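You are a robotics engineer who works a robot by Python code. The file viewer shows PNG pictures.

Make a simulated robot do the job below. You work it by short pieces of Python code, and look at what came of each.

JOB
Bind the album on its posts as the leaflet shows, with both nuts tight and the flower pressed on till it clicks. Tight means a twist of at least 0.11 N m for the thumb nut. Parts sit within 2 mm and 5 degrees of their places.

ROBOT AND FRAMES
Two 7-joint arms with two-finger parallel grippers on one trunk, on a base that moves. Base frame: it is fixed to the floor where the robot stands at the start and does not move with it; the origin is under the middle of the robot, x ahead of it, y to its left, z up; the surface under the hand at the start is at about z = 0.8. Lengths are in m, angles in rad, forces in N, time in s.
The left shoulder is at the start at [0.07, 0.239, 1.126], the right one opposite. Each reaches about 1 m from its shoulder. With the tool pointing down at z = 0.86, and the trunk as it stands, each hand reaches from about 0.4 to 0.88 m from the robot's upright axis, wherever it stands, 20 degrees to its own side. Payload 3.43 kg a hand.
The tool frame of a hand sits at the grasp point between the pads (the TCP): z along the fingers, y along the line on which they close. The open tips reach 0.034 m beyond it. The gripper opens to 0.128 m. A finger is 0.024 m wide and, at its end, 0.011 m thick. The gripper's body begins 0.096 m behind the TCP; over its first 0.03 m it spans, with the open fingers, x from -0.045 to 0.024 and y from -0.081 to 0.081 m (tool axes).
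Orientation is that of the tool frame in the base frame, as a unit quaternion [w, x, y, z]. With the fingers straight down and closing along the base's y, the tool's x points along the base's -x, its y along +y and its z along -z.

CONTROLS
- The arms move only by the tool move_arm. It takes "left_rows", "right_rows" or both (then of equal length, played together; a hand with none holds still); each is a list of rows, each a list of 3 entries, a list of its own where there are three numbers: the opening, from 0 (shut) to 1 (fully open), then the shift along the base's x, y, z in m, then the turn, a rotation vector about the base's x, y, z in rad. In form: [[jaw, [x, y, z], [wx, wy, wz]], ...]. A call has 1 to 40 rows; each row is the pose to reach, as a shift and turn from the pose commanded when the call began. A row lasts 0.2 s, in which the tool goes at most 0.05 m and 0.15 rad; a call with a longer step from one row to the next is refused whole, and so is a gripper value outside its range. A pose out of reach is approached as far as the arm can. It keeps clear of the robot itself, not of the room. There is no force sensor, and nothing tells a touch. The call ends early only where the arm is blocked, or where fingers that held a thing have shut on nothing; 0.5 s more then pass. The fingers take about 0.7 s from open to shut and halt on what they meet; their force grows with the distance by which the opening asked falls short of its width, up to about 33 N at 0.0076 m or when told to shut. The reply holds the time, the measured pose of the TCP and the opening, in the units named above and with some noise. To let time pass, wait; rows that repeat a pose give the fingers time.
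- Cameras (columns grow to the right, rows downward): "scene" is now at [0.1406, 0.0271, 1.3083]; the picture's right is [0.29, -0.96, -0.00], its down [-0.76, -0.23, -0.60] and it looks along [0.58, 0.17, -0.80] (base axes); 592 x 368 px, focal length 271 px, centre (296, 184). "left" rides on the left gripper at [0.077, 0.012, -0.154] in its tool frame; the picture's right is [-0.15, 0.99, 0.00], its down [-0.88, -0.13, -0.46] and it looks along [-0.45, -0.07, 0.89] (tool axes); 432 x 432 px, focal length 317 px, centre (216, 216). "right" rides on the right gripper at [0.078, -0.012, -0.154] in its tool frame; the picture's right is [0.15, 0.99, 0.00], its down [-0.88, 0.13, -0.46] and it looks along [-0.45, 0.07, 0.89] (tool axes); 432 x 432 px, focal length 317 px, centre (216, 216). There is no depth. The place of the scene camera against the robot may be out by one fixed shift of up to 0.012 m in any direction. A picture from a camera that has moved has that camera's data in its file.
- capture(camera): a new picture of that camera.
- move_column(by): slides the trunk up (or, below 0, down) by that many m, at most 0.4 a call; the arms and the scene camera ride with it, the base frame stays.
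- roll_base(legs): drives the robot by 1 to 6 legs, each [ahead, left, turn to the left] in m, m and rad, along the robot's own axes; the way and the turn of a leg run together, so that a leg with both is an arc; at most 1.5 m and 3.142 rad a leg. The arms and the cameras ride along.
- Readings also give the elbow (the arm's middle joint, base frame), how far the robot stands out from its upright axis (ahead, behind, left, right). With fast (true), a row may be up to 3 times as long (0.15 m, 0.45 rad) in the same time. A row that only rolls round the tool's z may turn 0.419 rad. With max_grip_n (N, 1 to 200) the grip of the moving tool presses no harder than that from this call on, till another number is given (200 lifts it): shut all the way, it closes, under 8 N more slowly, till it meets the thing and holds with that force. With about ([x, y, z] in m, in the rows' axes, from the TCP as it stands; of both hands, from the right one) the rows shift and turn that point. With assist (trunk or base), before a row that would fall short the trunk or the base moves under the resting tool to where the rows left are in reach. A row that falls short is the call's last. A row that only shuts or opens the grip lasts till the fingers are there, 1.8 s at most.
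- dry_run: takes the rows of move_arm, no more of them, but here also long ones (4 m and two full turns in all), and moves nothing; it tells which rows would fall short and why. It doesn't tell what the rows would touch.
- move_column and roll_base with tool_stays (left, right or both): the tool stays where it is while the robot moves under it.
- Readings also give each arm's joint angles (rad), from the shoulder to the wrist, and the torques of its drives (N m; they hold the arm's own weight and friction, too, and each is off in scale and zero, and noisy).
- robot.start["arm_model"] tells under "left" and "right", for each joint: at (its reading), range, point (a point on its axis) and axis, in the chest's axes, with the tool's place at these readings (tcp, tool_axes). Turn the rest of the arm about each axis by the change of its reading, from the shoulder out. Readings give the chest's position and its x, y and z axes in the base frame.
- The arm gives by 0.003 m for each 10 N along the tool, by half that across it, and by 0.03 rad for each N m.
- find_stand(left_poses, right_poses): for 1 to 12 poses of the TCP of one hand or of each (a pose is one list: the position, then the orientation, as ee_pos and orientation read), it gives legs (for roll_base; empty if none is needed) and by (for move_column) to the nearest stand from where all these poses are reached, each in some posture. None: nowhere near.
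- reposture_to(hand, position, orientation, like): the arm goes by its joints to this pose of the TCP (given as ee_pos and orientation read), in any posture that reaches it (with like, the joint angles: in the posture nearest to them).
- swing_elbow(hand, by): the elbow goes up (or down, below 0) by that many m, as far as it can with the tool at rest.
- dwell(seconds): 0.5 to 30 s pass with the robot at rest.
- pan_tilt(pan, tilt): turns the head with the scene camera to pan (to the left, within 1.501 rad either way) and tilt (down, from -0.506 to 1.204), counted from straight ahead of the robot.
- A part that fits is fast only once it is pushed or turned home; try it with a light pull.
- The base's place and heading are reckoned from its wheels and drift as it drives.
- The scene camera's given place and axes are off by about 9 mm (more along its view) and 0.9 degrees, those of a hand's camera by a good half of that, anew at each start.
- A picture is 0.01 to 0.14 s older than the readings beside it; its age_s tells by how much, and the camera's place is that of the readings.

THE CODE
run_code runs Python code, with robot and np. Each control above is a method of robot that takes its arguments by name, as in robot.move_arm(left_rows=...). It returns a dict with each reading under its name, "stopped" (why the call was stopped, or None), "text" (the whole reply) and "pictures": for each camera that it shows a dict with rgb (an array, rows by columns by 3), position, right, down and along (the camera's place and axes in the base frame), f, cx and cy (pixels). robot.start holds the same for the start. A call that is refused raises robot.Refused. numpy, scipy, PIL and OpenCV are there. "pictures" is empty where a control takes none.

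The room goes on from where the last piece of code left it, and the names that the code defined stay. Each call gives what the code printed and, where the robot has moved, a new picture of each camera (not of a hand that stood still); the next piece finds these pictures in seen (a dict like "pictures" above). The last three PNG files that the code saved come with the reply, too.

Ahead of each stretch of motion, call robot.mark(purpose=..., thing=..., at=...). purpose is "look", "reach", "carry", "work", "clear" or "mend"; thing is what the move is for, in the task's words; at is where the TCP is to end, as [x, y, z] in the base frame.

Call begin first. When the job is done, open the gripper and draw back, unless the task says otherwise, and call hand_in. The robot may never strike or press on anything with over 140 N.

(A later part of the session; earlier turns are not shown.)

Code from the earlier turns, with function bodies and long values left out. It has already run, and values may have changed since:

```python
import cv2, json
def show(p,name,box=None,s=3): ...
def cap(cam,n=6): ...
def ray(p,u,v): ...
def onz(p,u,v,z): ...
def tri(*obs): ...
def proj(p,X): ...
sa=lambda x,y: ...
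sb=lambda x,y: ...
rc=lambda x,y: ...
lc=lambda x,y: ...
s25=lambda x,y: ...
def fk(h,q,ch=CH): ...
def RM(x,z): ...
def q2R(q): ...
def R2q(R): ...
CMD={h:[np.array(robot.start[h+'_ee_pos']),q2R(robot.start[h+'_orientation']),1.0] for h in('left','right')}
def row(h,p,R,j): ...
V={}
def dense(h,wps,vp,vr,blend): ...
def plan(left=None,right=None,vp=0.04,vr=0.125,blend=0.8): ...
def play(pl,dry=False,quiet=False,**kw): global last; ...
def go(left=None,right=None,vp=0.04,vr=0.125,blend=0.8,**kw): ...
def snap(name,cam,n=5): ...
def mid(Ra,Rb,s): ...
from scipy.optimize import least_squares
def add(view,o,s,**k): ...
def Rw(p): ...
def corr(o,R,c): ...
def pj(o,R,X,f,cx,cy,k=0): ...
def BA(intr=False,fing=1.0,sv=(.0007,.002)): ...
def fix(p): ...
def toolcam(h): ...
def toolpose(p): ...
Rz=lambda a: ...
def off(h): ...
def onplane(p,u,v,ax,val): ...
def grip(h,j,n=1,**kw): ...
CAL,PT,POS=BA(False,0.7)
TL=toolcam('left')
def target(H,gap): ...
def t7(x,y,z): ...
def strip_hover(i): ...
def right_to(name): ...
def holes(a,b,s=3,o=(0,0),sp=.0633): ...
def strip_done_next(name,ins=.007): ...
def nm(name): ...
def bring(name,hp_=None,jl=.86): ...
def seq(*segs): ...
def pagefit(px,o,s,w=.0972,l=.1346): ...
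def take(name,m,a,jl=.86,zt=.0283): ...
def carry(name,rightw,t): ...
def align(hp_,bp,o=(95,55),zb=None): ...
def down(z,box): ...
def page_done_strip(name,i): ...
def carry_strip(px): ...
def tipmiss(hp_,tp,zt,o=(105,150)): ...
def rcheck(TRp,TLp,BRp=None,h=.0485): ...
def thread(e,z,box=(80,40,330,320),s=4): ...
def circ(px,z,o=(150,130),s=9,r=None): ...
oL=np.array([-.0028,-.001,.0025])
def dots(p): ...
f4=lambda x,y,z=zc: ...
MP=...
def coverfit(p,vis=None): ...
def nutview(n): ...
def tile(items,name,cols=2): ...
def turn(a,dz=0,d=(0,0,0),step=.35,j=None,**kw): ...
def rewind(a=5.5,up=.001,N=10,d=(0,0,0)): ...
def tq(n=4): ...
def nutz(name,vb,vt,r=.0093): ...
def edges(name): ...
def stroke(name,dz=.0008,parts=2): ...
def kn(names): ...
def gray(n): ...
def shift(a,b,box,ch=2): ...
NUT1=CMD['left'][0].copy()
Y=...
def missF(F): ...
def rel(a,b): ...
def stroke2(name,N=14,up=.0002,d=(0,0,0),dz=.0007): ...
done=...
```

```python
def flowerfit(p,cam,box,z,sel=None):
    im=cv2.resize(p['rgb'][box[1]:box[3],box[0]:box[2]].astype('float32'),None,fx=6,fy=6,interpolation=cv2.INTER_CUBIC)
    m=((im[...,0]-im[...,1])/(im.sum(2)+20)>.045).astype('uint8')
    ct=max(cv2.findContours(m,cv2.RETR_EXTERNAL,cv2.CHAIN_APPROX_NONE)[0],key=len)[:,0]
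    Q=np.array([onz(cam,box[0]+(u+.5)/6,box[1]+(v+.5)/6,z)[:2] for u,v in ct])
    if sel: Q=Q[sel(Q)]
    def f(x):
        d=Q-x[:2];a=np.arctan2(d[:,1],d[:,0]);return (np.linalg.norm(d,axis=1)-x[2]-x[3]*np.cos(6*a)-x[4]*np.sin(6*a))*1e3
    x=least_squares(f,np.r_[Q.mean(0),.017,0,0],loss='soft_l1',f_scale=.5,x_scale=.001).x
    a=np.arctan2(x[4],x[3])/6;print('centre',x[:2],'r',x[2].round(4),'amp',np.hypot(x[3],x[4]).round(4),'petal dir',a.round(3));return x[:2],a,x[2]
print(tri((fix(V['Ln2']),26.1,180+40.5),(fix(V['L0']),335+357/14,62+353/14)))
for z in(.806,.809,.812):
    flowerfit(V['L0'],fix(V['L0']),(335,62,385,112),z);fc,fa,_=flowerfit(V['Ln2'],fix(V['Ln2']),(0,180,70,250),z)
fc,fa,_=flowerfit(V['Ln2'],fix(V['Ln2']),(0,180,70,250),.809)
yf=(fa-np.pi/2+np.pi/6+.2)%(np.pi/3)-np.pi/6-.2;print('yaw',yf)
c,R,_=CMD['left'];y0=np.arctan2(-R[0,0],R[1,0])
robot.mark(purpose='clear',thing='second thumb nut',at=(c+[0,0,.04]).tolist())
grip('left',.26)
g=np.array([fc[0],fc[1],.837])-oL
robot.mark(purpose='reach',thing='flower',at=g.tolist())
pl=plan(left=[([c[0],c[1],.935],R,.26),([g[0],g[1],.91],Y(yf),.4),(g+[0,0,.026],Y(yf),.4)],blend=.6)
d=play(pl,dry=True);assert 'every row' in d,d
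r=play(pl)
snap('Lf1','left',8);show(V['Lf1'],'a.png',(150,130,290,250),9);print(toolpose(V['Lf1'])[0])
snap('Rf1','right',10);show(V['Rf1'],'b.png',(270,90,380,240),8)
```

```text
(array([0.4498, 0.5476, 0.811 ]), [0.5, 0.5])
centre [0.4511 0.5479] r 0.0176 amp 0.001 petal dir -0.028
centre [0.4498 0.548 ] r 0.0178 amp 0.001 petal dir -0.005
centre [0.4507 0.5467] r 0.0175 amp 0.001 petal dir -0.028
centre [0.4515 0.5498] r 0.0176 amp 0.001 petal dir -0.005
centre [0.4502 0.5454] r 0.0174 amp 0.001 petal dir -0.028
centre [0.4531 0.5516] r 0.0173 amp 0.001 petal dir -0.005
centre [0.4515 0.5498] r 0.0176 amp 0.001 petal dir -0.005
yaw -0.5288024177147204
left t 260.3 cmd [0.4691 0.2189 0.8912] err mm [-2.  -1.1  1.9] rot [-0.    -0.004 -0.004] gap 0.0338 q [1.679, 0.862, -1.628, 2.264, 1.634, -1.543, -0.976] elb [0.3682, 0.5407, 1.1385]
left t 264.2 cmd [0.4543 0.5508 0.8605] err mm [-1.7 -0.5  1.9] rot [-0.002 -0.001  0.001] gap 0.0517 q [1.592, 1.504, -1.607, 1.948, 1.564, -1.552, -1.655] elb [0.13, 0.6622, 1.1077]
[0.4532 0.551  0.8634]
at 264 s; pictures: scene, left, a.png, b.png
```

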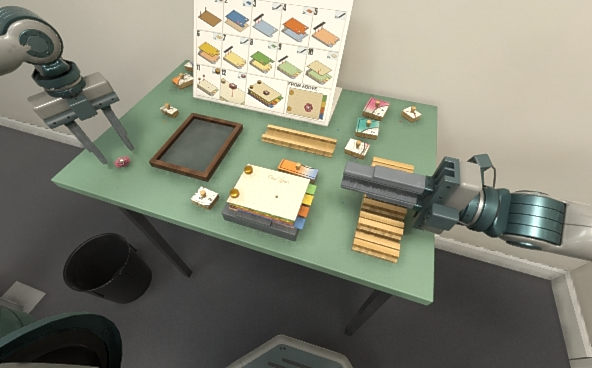

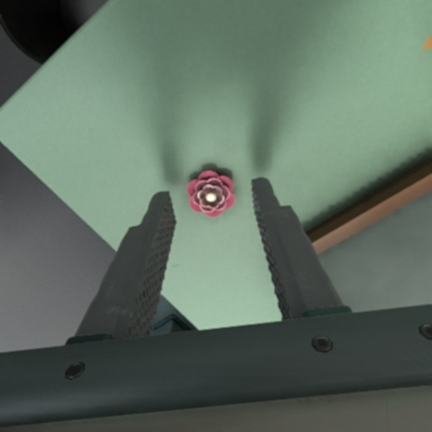

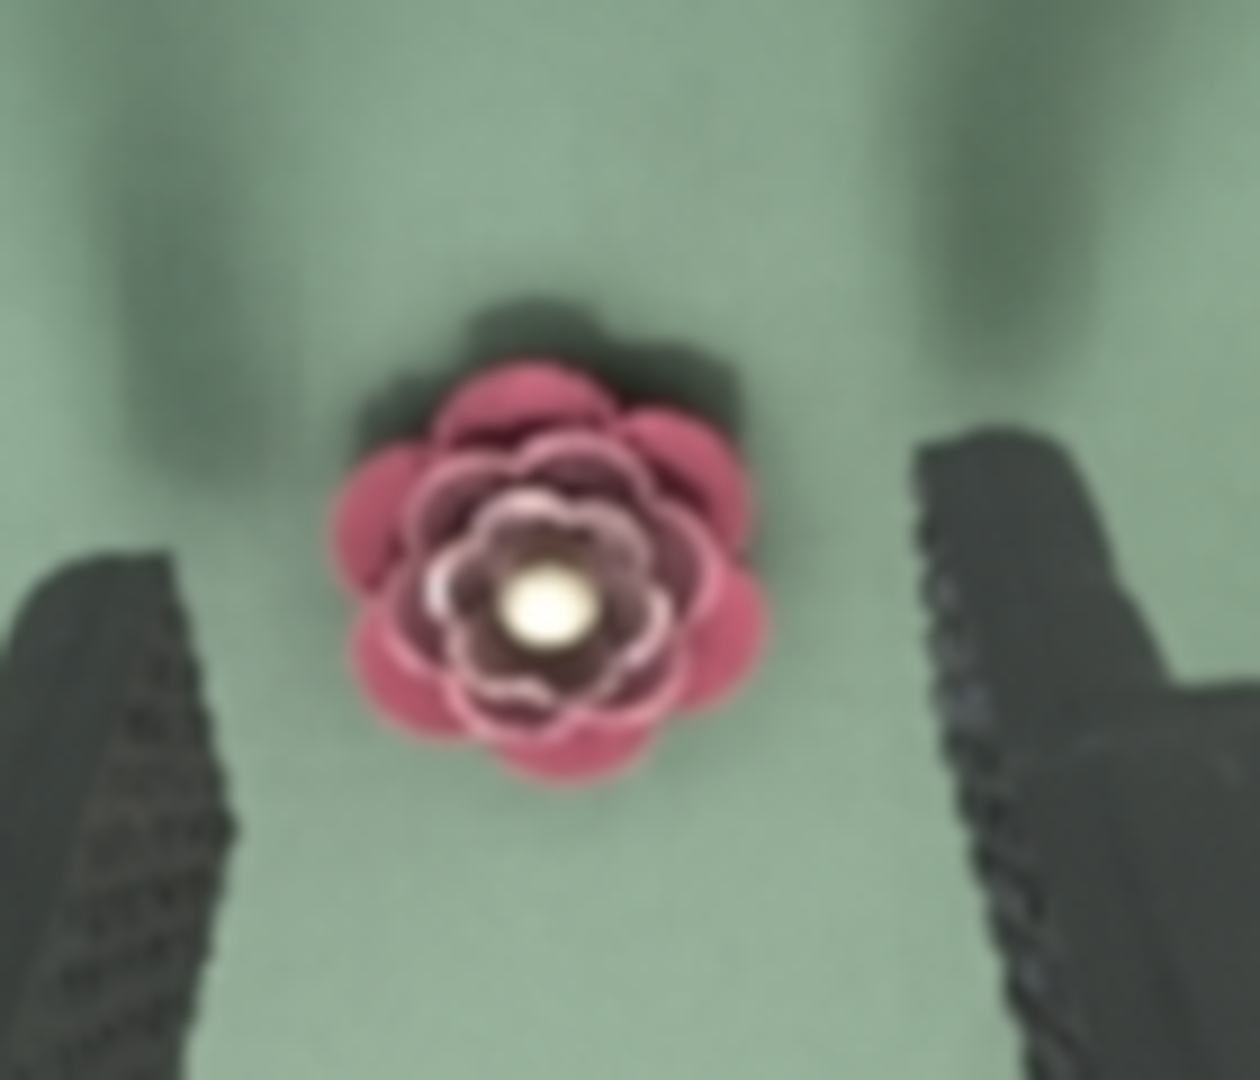

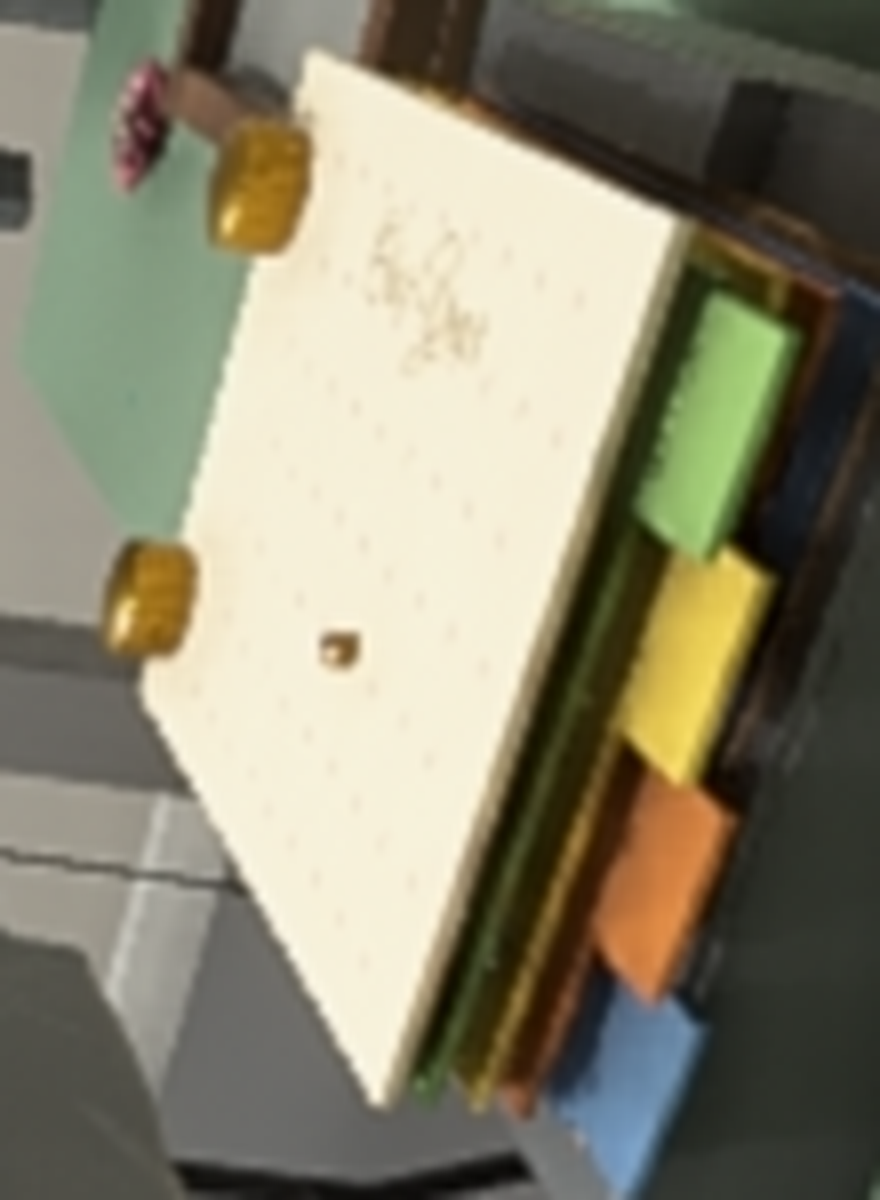

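```python
for z in(.804,.806,.808):
    print(z)
    for n,b in(('L0',(335,62,385,112)),('Ln2',(0,180,70,250)),('Lf1',(175,160,250,230))): flowerfit(V[n],fix(V[n]),b,z)
print(tri((fix(V['Ln2']),26.1,220.5),(fix(V['L0']),335+357/14,62+353/14),(fix(V['Lf1']),150+548/9,130+606/9)))
for z in(.055,.057,.059): flowerfit(V['Lf1'],TL,(175,160,250,230),z);print(onz(TL,150+548/9,130+606/9,z-.006))
# leaflet: rectify the FROM ABOVE drawing
p=fix(V['Lflower2']);a=PT['leafR'];e1=PT['leafL']-a;e1[2]=0;e1/=np.linalg.norm(e1);e2=np.array([.8903,.092,1.0566])-a;e2-=e1*(e2@e1);e2/=np.linalg.norm(e2)
M=np.stack([e1,e2,np.cross(e1,e2)]);cam=dict(p,position=M@(p['position']-a),right=M@p['right'],down=M@p['down'],along=M@p['along'])
q=[onz(cam,332+u/6,v/6,0) for u,v in[(132,113),(94,1142),(590,1298)]];print('edge dirs',np.arctan2(*(q[0]-q[1])[[1,0]]),np.arctan2(*(q[2]-q[1])[[1,0]]))
flowerfit(p,cam,(366,115,420,172),0)
```

```text
0.804
centre [0.4514 0.5488] r 0.0177 amp 0.001 petal dir -0.028
centre [0.4487 0.5468] r 0.018 amp 0.001 petal dir -0.005
centre [0.4487 0.5476] r 0.0178 amp 0.0011 petal dir -0.014
0.806
centre [0.4511 0.5479] r 0.0176 amp 0.001 petal dir -0.028
centre [0.4498 0.548 ] r 0.0178 amp 0.001 petal dir -0.005
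centre [0.4493 0.5483] r 0.0176 amp 0.0011 petal dir -0.014
0.808
centre [0.4508 0.5471] r 0.0176 amp 0.001 petal dir -0.028
centre [0.4509 0.5492] r 0.0177 amp 0.001 petal dir -0.005
centre [0.4498 0.5489] r 0.0175 amp 0.0011 petal dir -0.014
(array([0.4495, 0.5477, 0.811 ]), [0.1, 0.8, 0.7])
centre [-0.0034 -0.002 ] r 0.0174 amp 0.0011 petal dir 0.01
[-0.0033 -0.0021  0.049 ]
centre [-0.0042 -0.0021] r 0.0176 amp 0.0011 petal dir 0.01
[-0.0041 -0.0022  0.051 ]
centre [-0.005  -0.0023] r 0.0178 amp 0.0011 petal dir 0.01
[-0.005  -0.0024  0.053 ]
edge dirs -0.000778602065609822 1.619501990919372
centre [0.0616 0.0349] r 0.0116 amp 0.001 petal dir 0.015
at 264 s; pictures: none, as the robot has not moved
```

```python
c,R,_=CMD['left'];g=c+R@[-.004,-.0017,.0267]
go(left=[(g+[0,0,.012],R,.38),(g,R,.36)],vp=.008)
snap('Lf2','left',8);flowerfit(V['Lf2'],TL,(175,165,250,240),.030)
r=grip('left',0,max_grip_n=22)
snap('Lf3','left',8);tile([(V[n],(170,160,255,245),8) for n in('Lf2','Lf3')],'c.png')
assert .02<r['left_finger_gap']<.04
# stud in commanded coordinates, from the near nut's place
Rf=Y(-.04);st=NUT1+Rf@(MP['stud']-MP['hN'])*[1,1,0];t=np.array([st[0],st[1]-.0005,.902]);print(t)
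c,R,_=CMD['left']
robot.mark(purpose='carry',thing='flower',at=[t[0],t[1],.891])
pl=plan(left=[([c[0],c[1],.90],R,0),([c[0]-.005,c[1]-.07,.935],Y(-.45),0),([t[0],t[1],.935],Rf,0),(t,Rf,0)],blend=.6)
d=play(pl,dry=True);assert 'every row' in d,d
r=play(pl)
F=nutview('f4');show(V['Rf4'],'b.png',(265,120,345,215),11);show(V['Lf4'],'a.png',(110,60,330,290),5)
```

```text
left t 265.8 cmd [0.4508 0.5482 0.8338] err mm [-1.  -0.4  2.7] rot [-0.003  0.001  0.001] gap 0.0456 q [1.543, 1.504, -1.63, 1.957, 1.538, -1.489, -1.646] elb [0.1343, 0.6661, 1.1029]
centre [ 0.0001 -0.001 ] r 0.0176 amp 0.001 petal dir 0.004
left t 266.6 cmd [0.4508 0.5482 0.8338] err mm [-0.9 -0.4  2.3] rot [-0.005  0.001 -0.002] gap 0.0325 q [1.543, 1.503, -1.63, 1.953, 1.539, -1.487, -1.648] elb [0.1343, 0.6661, 1.1029]
[0.4241 0.1418 0.902 ]
left t 270.9 cmd [0.4241 0.1418 0.902 ] err mm [-0.3 -3.   1.9] rot [ 0.003  0.003 -0.001] gap 0.0321 q [1.717, 0.661, -1.625, 2.349, 1.679, -1.518, 0.07] elb [0.4252, 0.4758, 1.1575]
[17.65, -0.42, 7.78, -3.1, -0.12, 0.15, 0.57] [0.4238, 0.1388, 0.9039] [0.4228 0.1398 0.9046]
dots 27 rms 0.09454124646577103 x [ 0.0006 -0.0004  0.0024 -0.0008 -0.004  -0.0027]
N [ 0.0793 -0.0227  0.0411] F [0.0798 0.0398 0.041 ] stud [-0.0003 -0.0021  0.0431]
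at 271 s; pictures: scene, left, c.png, b.png, a.png
```

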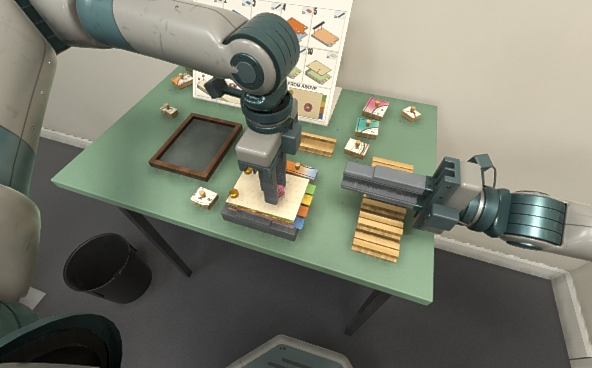

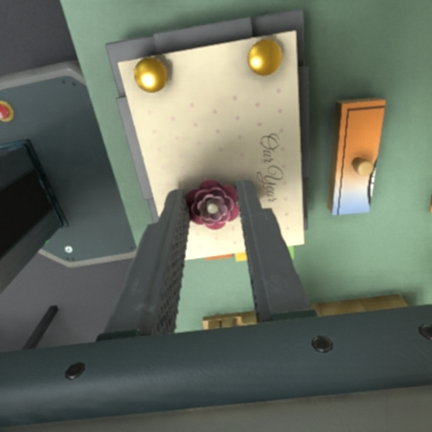

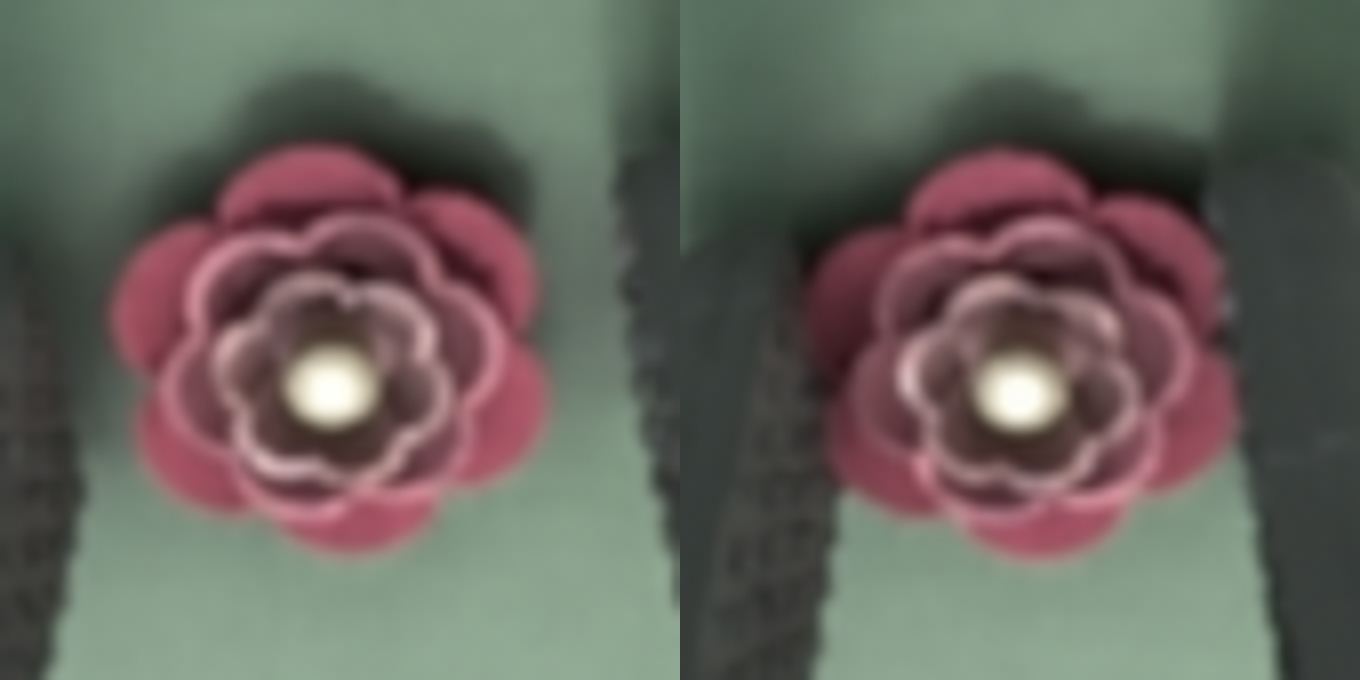

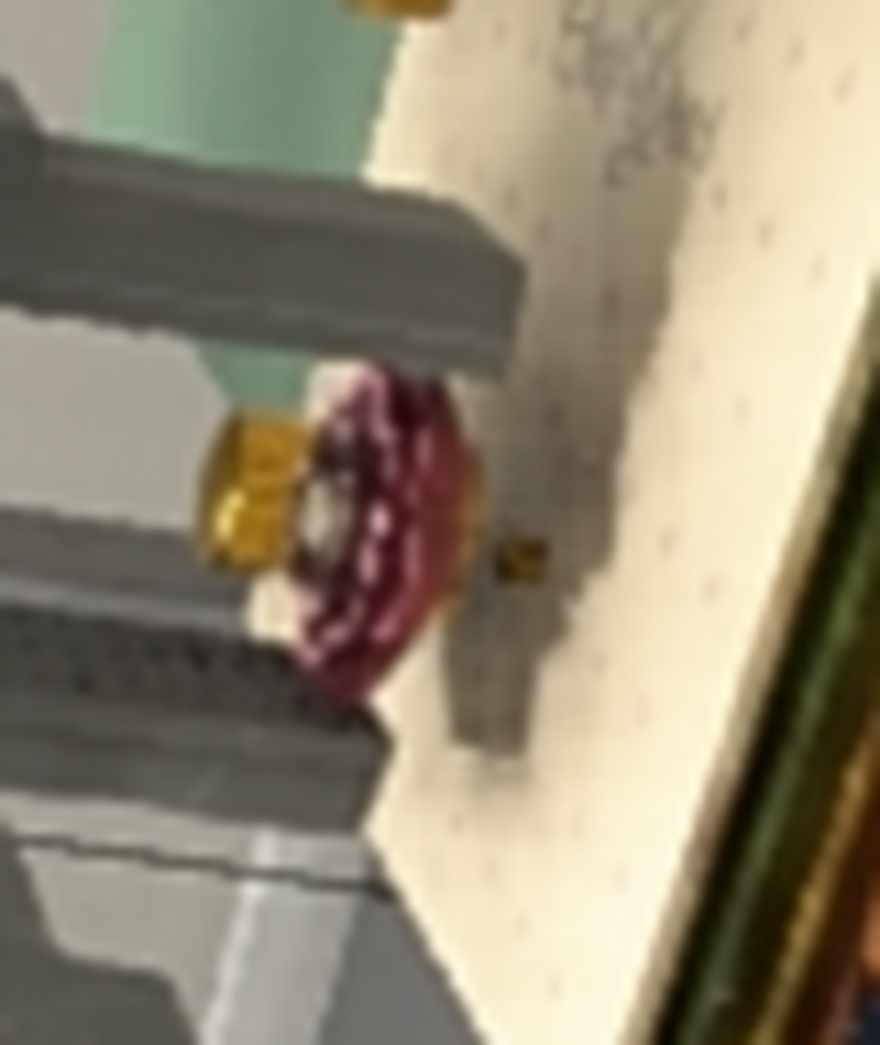

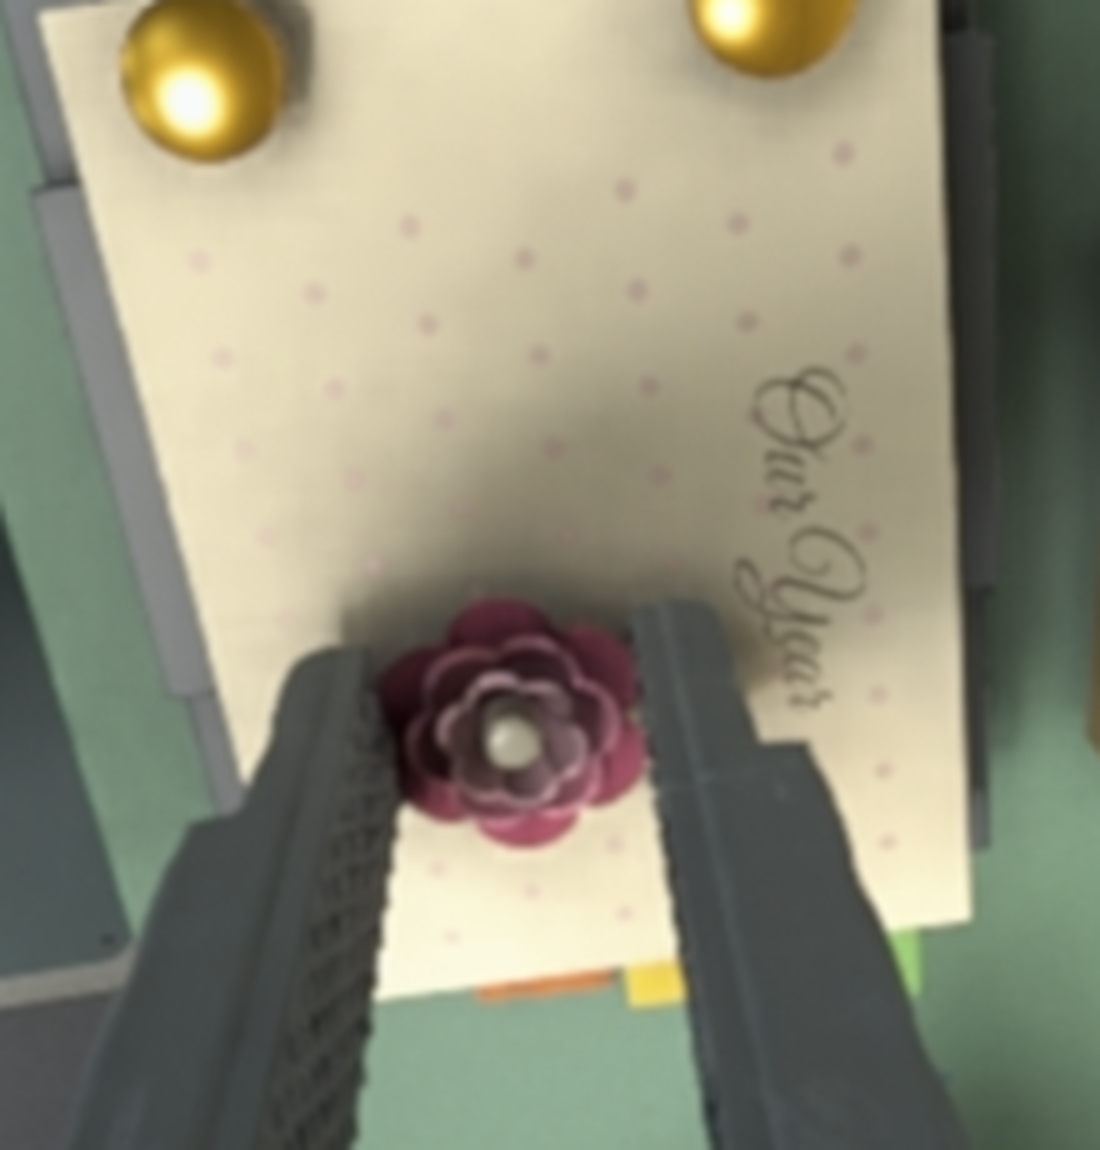

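```python
MP.update(ex=np.array([.1,0,0]),ey=np.array([0,.1,0]),ez=np.array([0,0,.1]),o=np.zeros(3))
def covercam(n):
    G=coverfit(V[n]);M=np.stack([G[k]-G['o'] for k in('ex','ey','ez')])/.1
    return dict(TL,position=M@(TL['position']-G['o']),right=M@TL['right'],down=M@TL['down'],along=M@TL['along']),M,G
obs=[(covercam('Lq1')[0],130+565/5,20+125/5),(covercam('Lp1')[0],60+283/5,20+422/5),(covercam('Lcover')[0],80+478/4,40+794/4)]
S_,e_=tri(*obs);print('stud top',S_,e_)
cam,M,G=covercam('Lf4');stud=G['o']+M.T@S_;print('stud in tool',stud,'cover z',(G['o']+M.T@(S_*[1,1,0]))[2],'cover yaw',np.arctan2(M[0,1],M[0,0]))
for z in(.029,.030,.031): flowerfit(V['Lf3'],TL,(175,165,250,240),z,sel=lambda Q:abs(Q[:,1])<.0145)
tt,Rt=toolpose(V['Lf4']);pr=fix(V['Rf4'])
rc_=dict(pr,position=Rt.T@(pr['position']-tt),right=Rt.T@pr['right'],down=Rt.T@pr['down'],along=Rt.T@pr['along'])
dv=np.array([265+507/11,120+559/11])-proj(rc_,stud);print(dv)
print('pearl',tri((TL,110+512/5,60+742/5),(rc_,265+327/11-dv[0],120+520/11-dv[1])))
print('pearl Lf3',170+(1020-680)/8,160+392/8,'now',110+512/5,60+742/5)
tile([(V['Rf4'],(283,148,323,188),24)],'a.png',1)
```

```text
dots 40 rms 0.09104832843056403 x [-0.0027 -0.0024  0.0013  0.0009  0.001   0.0019]
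dots 51 rms 0.09882818166912098 x [-0.0004 -0.0001  0.0025  0.0071 -0.0021  0.0008]
dots 52 rms 0.006186125923154882 x [-0.      0.      0.     -0.0028  0.0039  0.    ]
stud top [-0.0799 -0.011  -0.0022] [0.1, 0.1, 0.1]
dots 27 rms 0.09454124646577103 x [ 0.0006 -0.0004  0.0024 -0.0008 -0.004  -0.0027]
stud in tool [-0.0012 -0.0023  0.0449] cover z 0.04711405962763273 cover yaw 0.0011828120541336818
centre [ 0.     -0.0001] r 0.0175 amp 0.0011 petal dir 0.021
centre [-0.0004 -0.0002] r 0.0176 amp 0.0011 petal dir 0.02
centre [-0.0009 -0.0002] r 0.0177 amp 0.0011 petal dir 0.02
[-0.8995 -1.8065]
pearl (array([-0.0017, -0.0009,  0.0274]), [0.1, 0.1])
pearl Lf3 212.5 209.0 now 212.4 208.4
at 271 s; pictures: a.png
```

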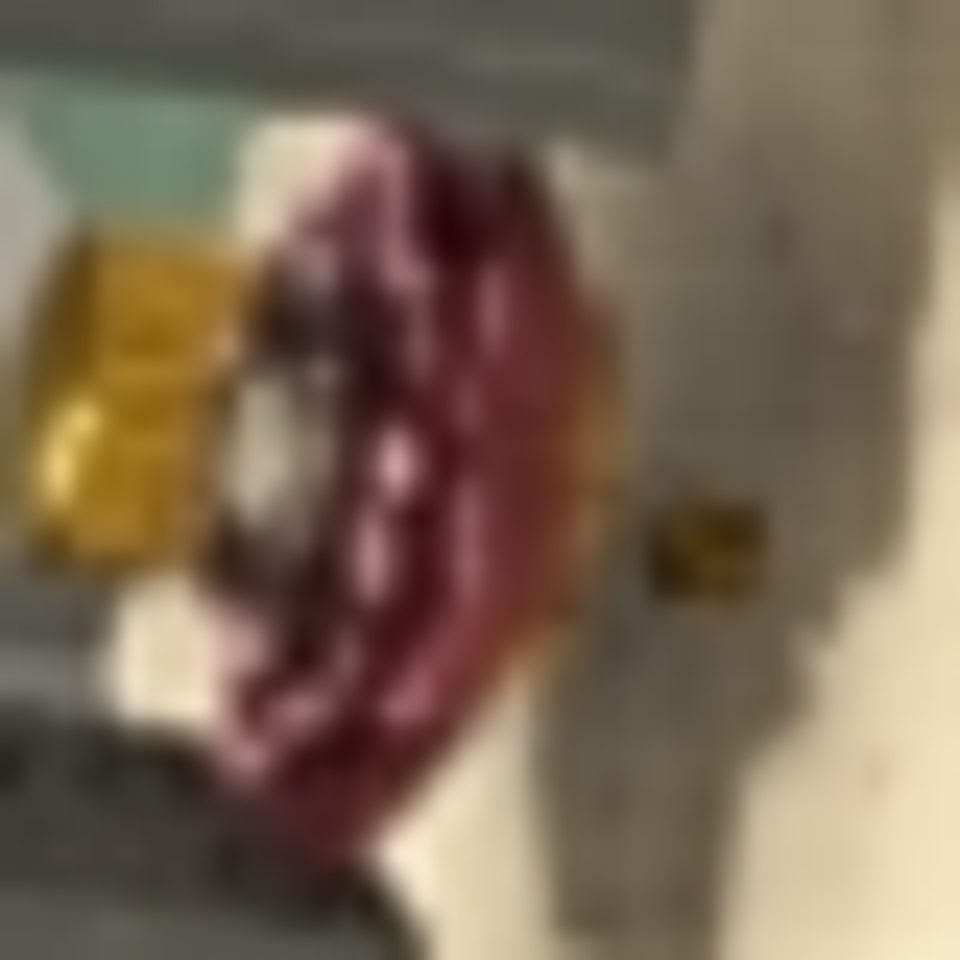

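```python
MP['stud']=S_;FL=np.array([-.0007,-.0004,0])
def missS(F):
    e=F['stud']-FL;print('miss',e[:2]*1e3,'cover z',F['stud'][2]+.0022);e[2]=0;return e
c,R,_=CMD['left'];c=c+R@[-.0005,-.0017,.004]
go(left=[(c,R,0)])
F=nutview('f5');e=missS(F);assert np.linalg.norm(e)<.0016
c=c+R@e*.8
robot.mark(purpose='work',thing='flower',at=(c-[0,0,.007]).tolist())
go(left=[(c-[0,0,.0005],R,0),(c-[0,0,.007],R,0)],vp=.002,blend=.1)
F=nutview('f6');missS(F)
def ftiles(ns):
    tile([(V['L'+n],(175,165,250,240),6) for n in ns],'a.png',3);tile([(V['R'+n],(283,138,328,198),10) for n in ns],'b.png',3)
ftiles(['f4','f5','f6'])
```

```text
left t 271.7 cmd [0.4224 0.1414 0.898 ] err mm [-0.2 -2.3  1.4] rot [ 0.003  0.003 -0.001] gap 0.0321 q [1.723, 0.66, -1.644, 2.356, 1.667, -1.503, 0.075] elb [0.424, 0.4759, 1.1578]
[17.53, -1.39, 7.37, -2.05, -0.15, 0.17, 0.52] [0.4222, 0.1391, 0.8994] [0.4214 0.1392 0.8996]
dots 29 rms 0.14629381173807346 x [ 0.0002  0.0003  0.0031 -0.0004 -0.0029  0.0007]
N [ 0.0796 -0.021   0.0369] F [0.08   0.0415 0.0369] stud [-0.001  -0.0007  0.0407]
miss [-0.2632 -0.2704] cover z 0.04285324357318099
left t 272.9 cmd [0.4222 0.1412 0.891 ] err mm [-0.4 -1.9  4.4] rot [ 0.001  0.004 -0.001] gap 0.0321 q [1.712, 0.663, -1.649, 2.358, 1.653, -1.499, 0.075] elb [0.4258, 0.4791, 1.1567]
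[15.44, -1.07, 5.58, -2.23, 0.28, -0.05, 0.46] [0.4218, 0.1393, 0.8954] [0.4221 0.1401 0.895 ]
dots 28 rms 0.15488238784988734 x [ 0.0008  0.001   0.0029 -0.0002 -0.0053  0.0005]
N [ 0.0795 -0.0208  0.0317] F [0.0799 0.0417 0.0317] stud [-0.0011 -0.0005  0.0356]
miss [-0.4124 -0.1064] cover z 0.03781770796104929
at 273 s; pictures: scene, left, a.png, b.png
```

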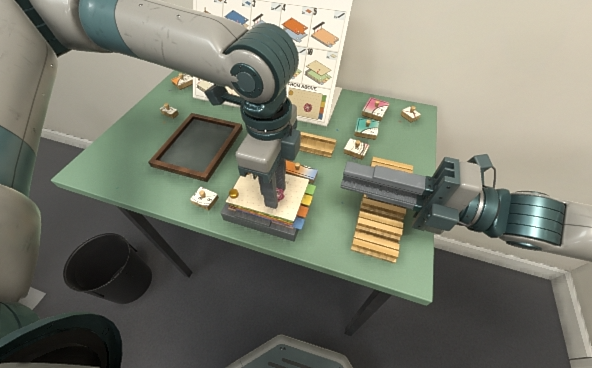

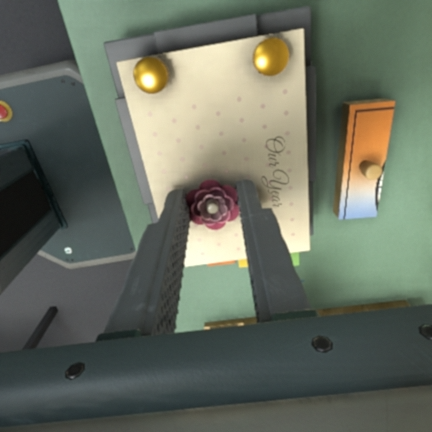

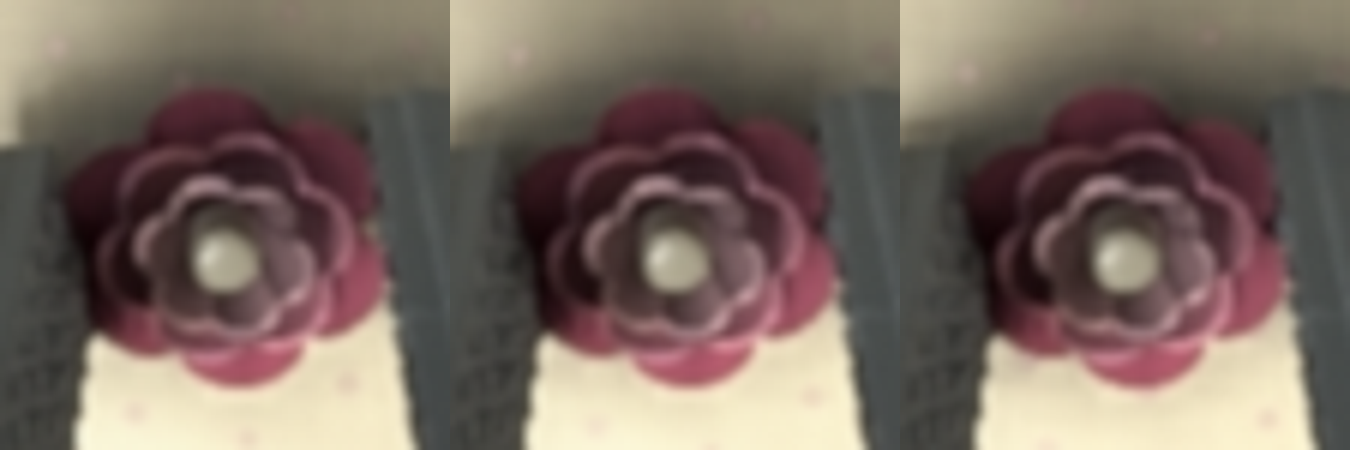

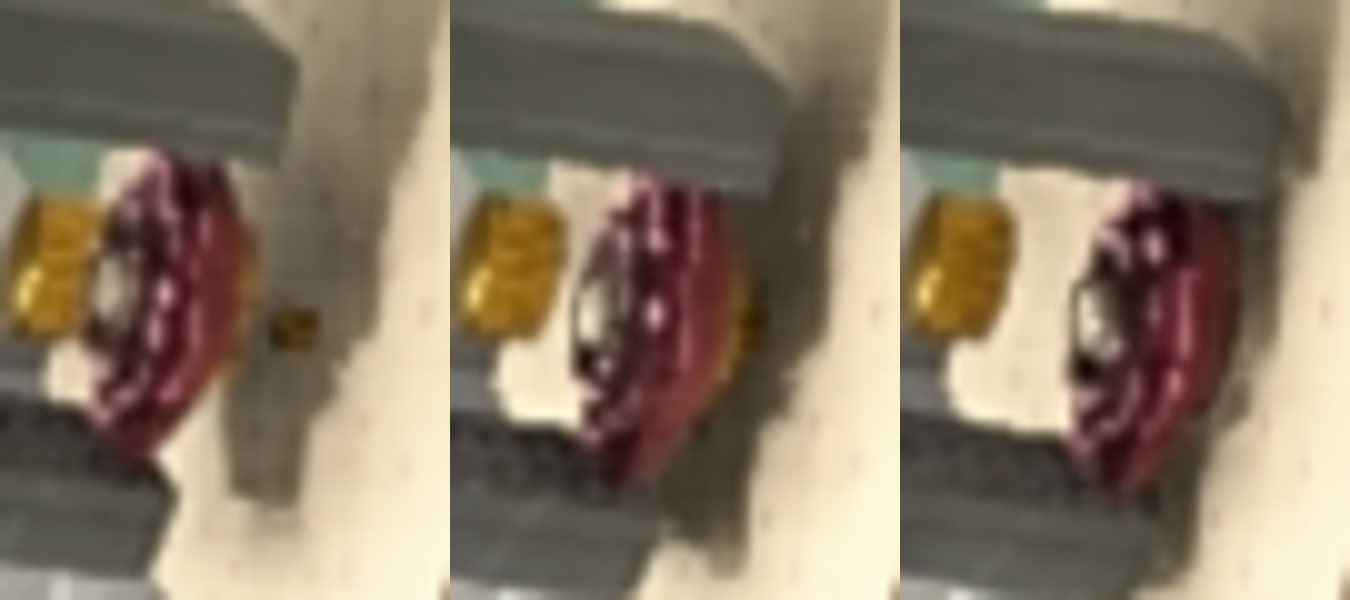

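```python
c,R,_=CMD['left']
go(left=[(c-[0,0,.003],R,0)],vp=.0015,max_grip_n=30)
F=nutview('f7');missS(F)
go(left=[(c-[0,0,.0065],R,0)],vp=.0018)
F=nutview('f8');missS(F)
ftiles(['f6','f7','f8'])
```

```text
left t 273.8 cmd [0.4222 0.1412 0.888 ] err mm [-0.4 -1.9  7.3] rot [-0.003  0.     0.   ] gap 0.0321 q [1.71, 0.665, -1.649, 2.356, 1.653, -1.497, 0.072] elb [0.4253, 0.4795, 1.1534]
[13.31, -0.05, 3.74, -1.65, 0.15, -0.31, 0.39] [0.4218, 0.1393, 0.8953] [0.4208 0.1397 0.8961]
dots 28 rms 0.16695955452789546 x [ 0.0003 -0.0005  0.0017  0.0013 -0.0048 -0.0014]
N [ 0.0795 -0.0208  0.0315] F [0.0798 0.0417 0.0314] stud [-0.0011 -0.0005  0.0356]
miss [-0.4303 -0.1284] cover z 0.037774025932053666
left t 274.5 cmd [0.4222 0.1412 0.8845] err mm [-1.8 -1.5  9.7] rot [ 0.001 -0.001  0.   ] gap 0.0321 q [1.707, 0.663, -1.651, 2.356, 1.646, -1.497, 0.075] elb [0.4256, 0.4782, 1.1495]
[10.76, -2.23, 1.97, -3.06, -0.13, 0.32, 0.46] [0.4204, 0.1397, 0.8942] [0.4205 0.1413 0.8939]
dots 28 rms 0.15223400444802376 x [ 0.002  -0.0007  0.0029  0.0009 -0.0014 -0.0001]
N [ 0.0795 -0.0209  0.0307] F [0.0798 0.0416 0.0308] stud [-0.0011 -0.0006  0.0348]
miss [-0.4073 -0.2244] cover z 0.03696627586863574
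at 275 s; pictures: scene, a.png, b.png
```

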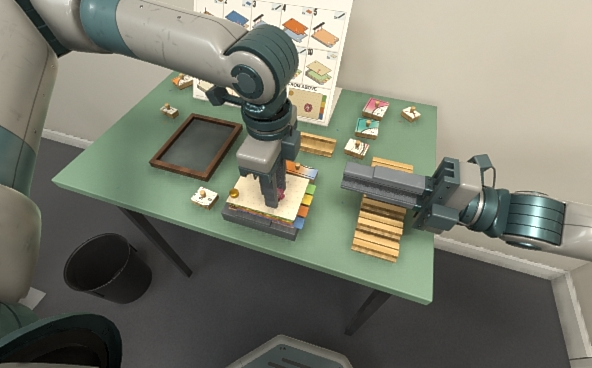

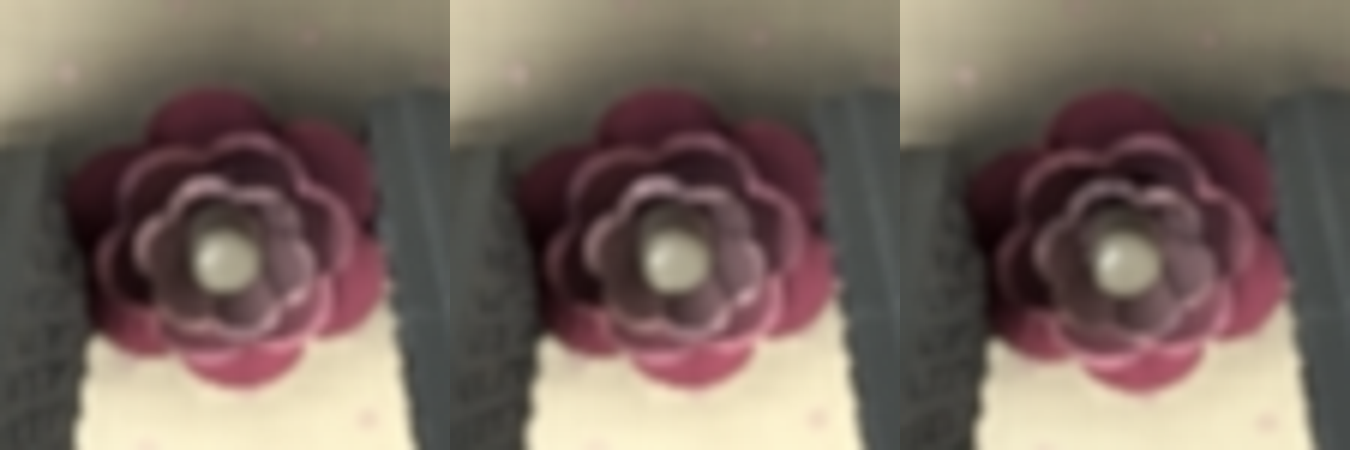

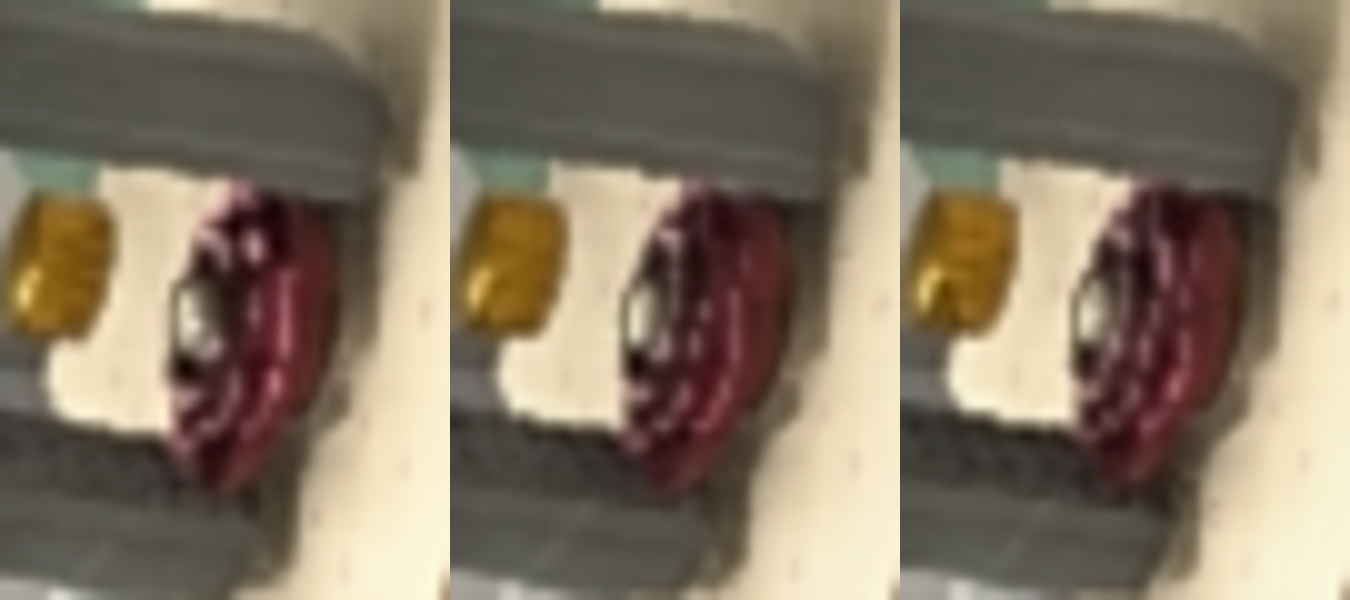

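```python
c,R,_=CMD['left']
go(left=[(c-[0,0,.004],R,0)],vp=.002)
F=nutview('f9');missS(F)
zn=.898-(.04285-(F['stud'][2]+.0022));print('neutral',zn)
go(left=[([c[0],c[1],zn+.002],R,0)],vp=.003)
F=nutview('f10');missS(F)
ftiles(['f6','f7','f8','f9','f10'])
for n in('Rf7','Rf8','Rf9','Rf10'): print(n,shift('Rf6',n,(297,160,304,182),1)-shift('Rf6',n,(281,156,296,174),1))
for n in('Lf6','Lf7','Lf8','Lf9','Lf10'): print(n,shift('Lf5',n,(195,218,232,234),1))
```

```text
left t 275.4 cmd [0.4222 0.1412 0.8805] err mm [-0.2 -0.8 11.7] rot [ 0.001 -0.001  0.   ] gap 0.0321 q [1.705, 0.663, -1.651, 2.354, 1.644, -1.497, 0.073] elb [0.4244, 0.4761, 1.1521]
[9.87, -1.2, 0.81, -2.76, -0.58, 0.58, 0.52] [0.422, 0.1404, 0.8922] [0.4218 0.139  0.8935]
dots 28 rms 0.1439607614985643 x [-0.0003  0.0008  0.002  -0.0001 -0.004  -0.0003]
N [ 0.0796 -0.0209  0.0293] F [0.0799 0.0416 0.0294] stud [-0.001  -0.0006  0.0334]
miss [-0.3284 -0.205 ] cover z 0.03555602211423019
neutral 0.8907060221142302
left t 277.0 cmd [0.4222 0.1412 0.8927] err mm [-0.6 -0.4  1.6] rot [-0.    -0.003  0.   ] gap 0.0321 q [1.709, 0.663, -1.648, 2.365, 1.646, -1.499, 0.082] elb [0.423, 0.4819, 1.1514]
[18.45, -0.9, 8.22, -1.75, 0.81, 0.12, 0.49] [0.4216, 0.1408, 0.8943] [0.4213 0.1423 0.8957]
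dots 28 rms 0.1571308062643357 x [ 0.003   0.0004  0.0002 -0.0019 -0.0088  0.0014]
N [ 0.0796 -0.0208  0.0297] F [0.0799 0.0417 0.0298] stud [-0.001  -0.0006  0.0334]
miss [-0.3481 -0.1743] cover z 0.035591018580011714
Rf7 [ 0.0402 -0.0791]
Rf8 [ 0.113  -0.1797]
Rf9 [ 0.0645 -0.2615]
Rf10 [-0.5089 -0.0931]
Lf6 [0.0402 0.1446]
Lf7 [0.0213 0.1897]
Lf8 [0.0277 0.7273]
Lf9 [0.0286 1.7102]
Lf10 [0.0375 1.7601]
at 277 s; pictures: scene, a.png, b.png
```

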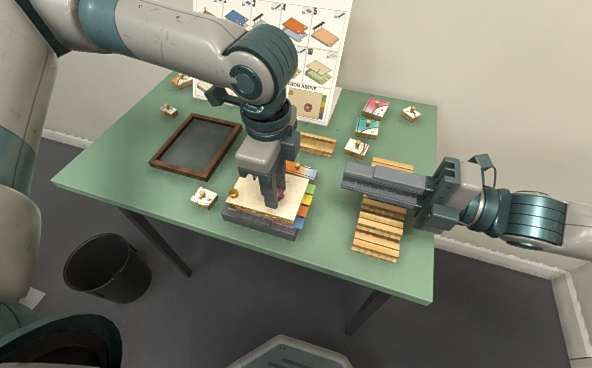

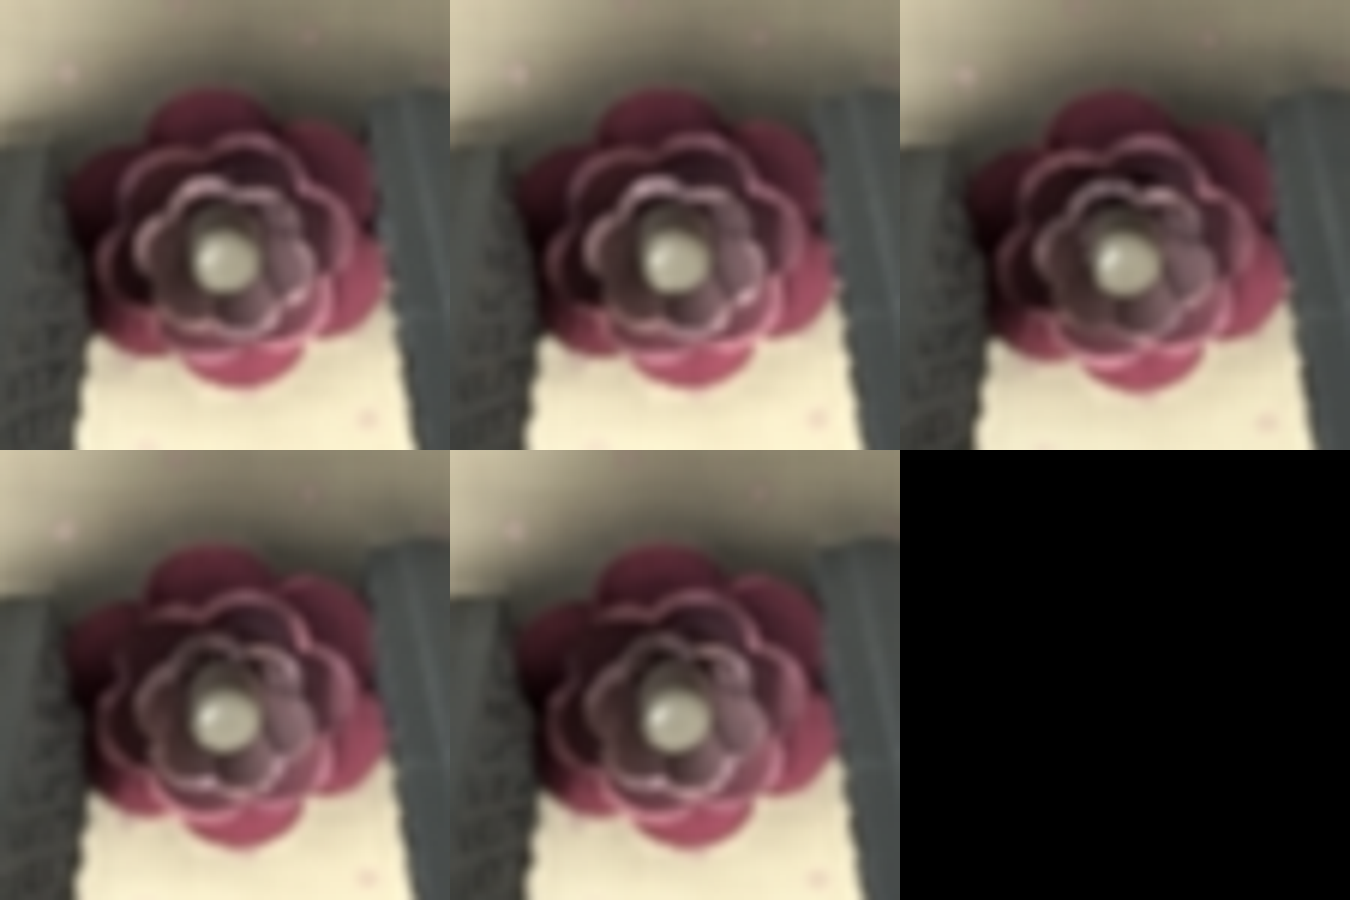

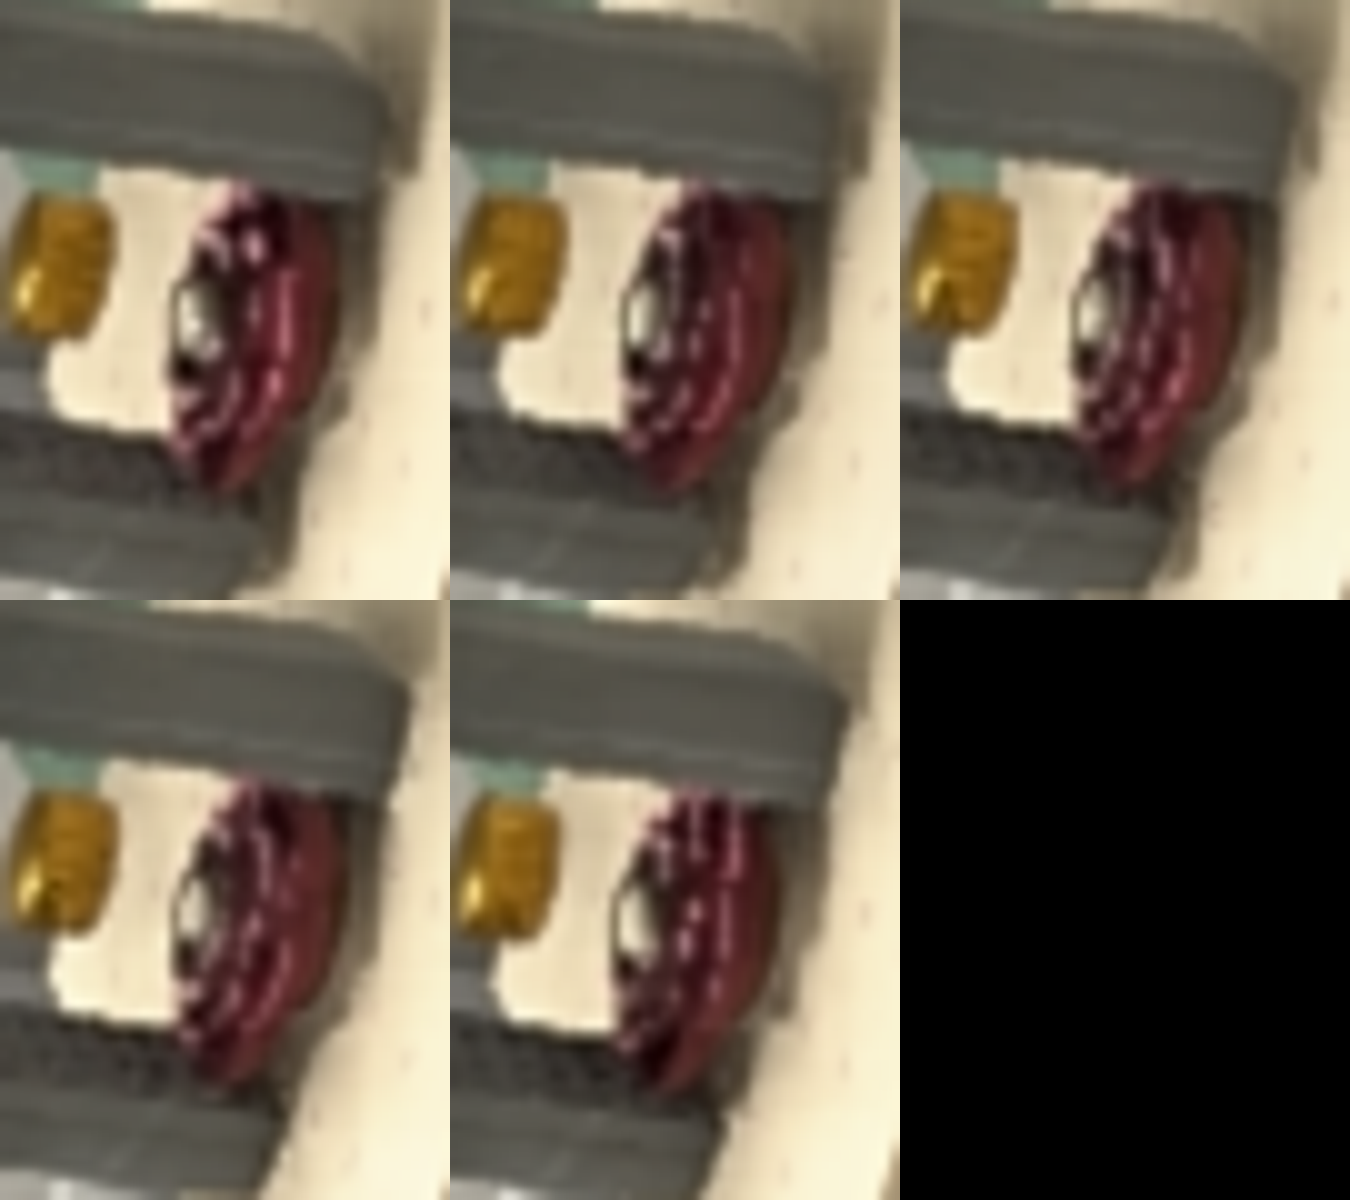

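```python
F=nutview('f11');missS(F)
print(CMD)
tile([(V['Rf11'],(270,90,380,240),6),(V['Lf11'],(66,66,366,366),3)],'chk.png',2)
```

```text
[18.45, -0.9, 8.22, -1.75, 0.81, 0.12, 0.49] [0.4216, 0.1408, 0.8943] [0.4213 0.1423 0.8957]
dots 28 rms 0.15343578259777113 x [ 0.003   0.0004  0.0002 -0.0021 -0.0083  0.0014]
N [ 0.0796 -0.0208  0.0296] F [0.0799 0.0417 0.0298] stud [-0.001  -0.0006  0.0334]
miss [-0.3409 -0.1774] cover z 0.03557379031781849
{'left': [array([0.4222, 0.1412, 0.8927]), array([[ 0.04  ,  0.9992,  0.    ],
       [ 0.9992, -0.04  ,  0.    ],
       [ 0.    ,  0.    , -1.    ]]), 0.0], 'right': [array([ 0.43 , -0.01 ,  0.955]), array([[ 0.9992, -0.    ,  0.04  ],
       [-0.04  ,  0.    ,  0.9992],
       [-0.    , -1.    ,  0.    ]]), 0.17]}
at 277 s; pictures: a.png, b.png, chk.png
```

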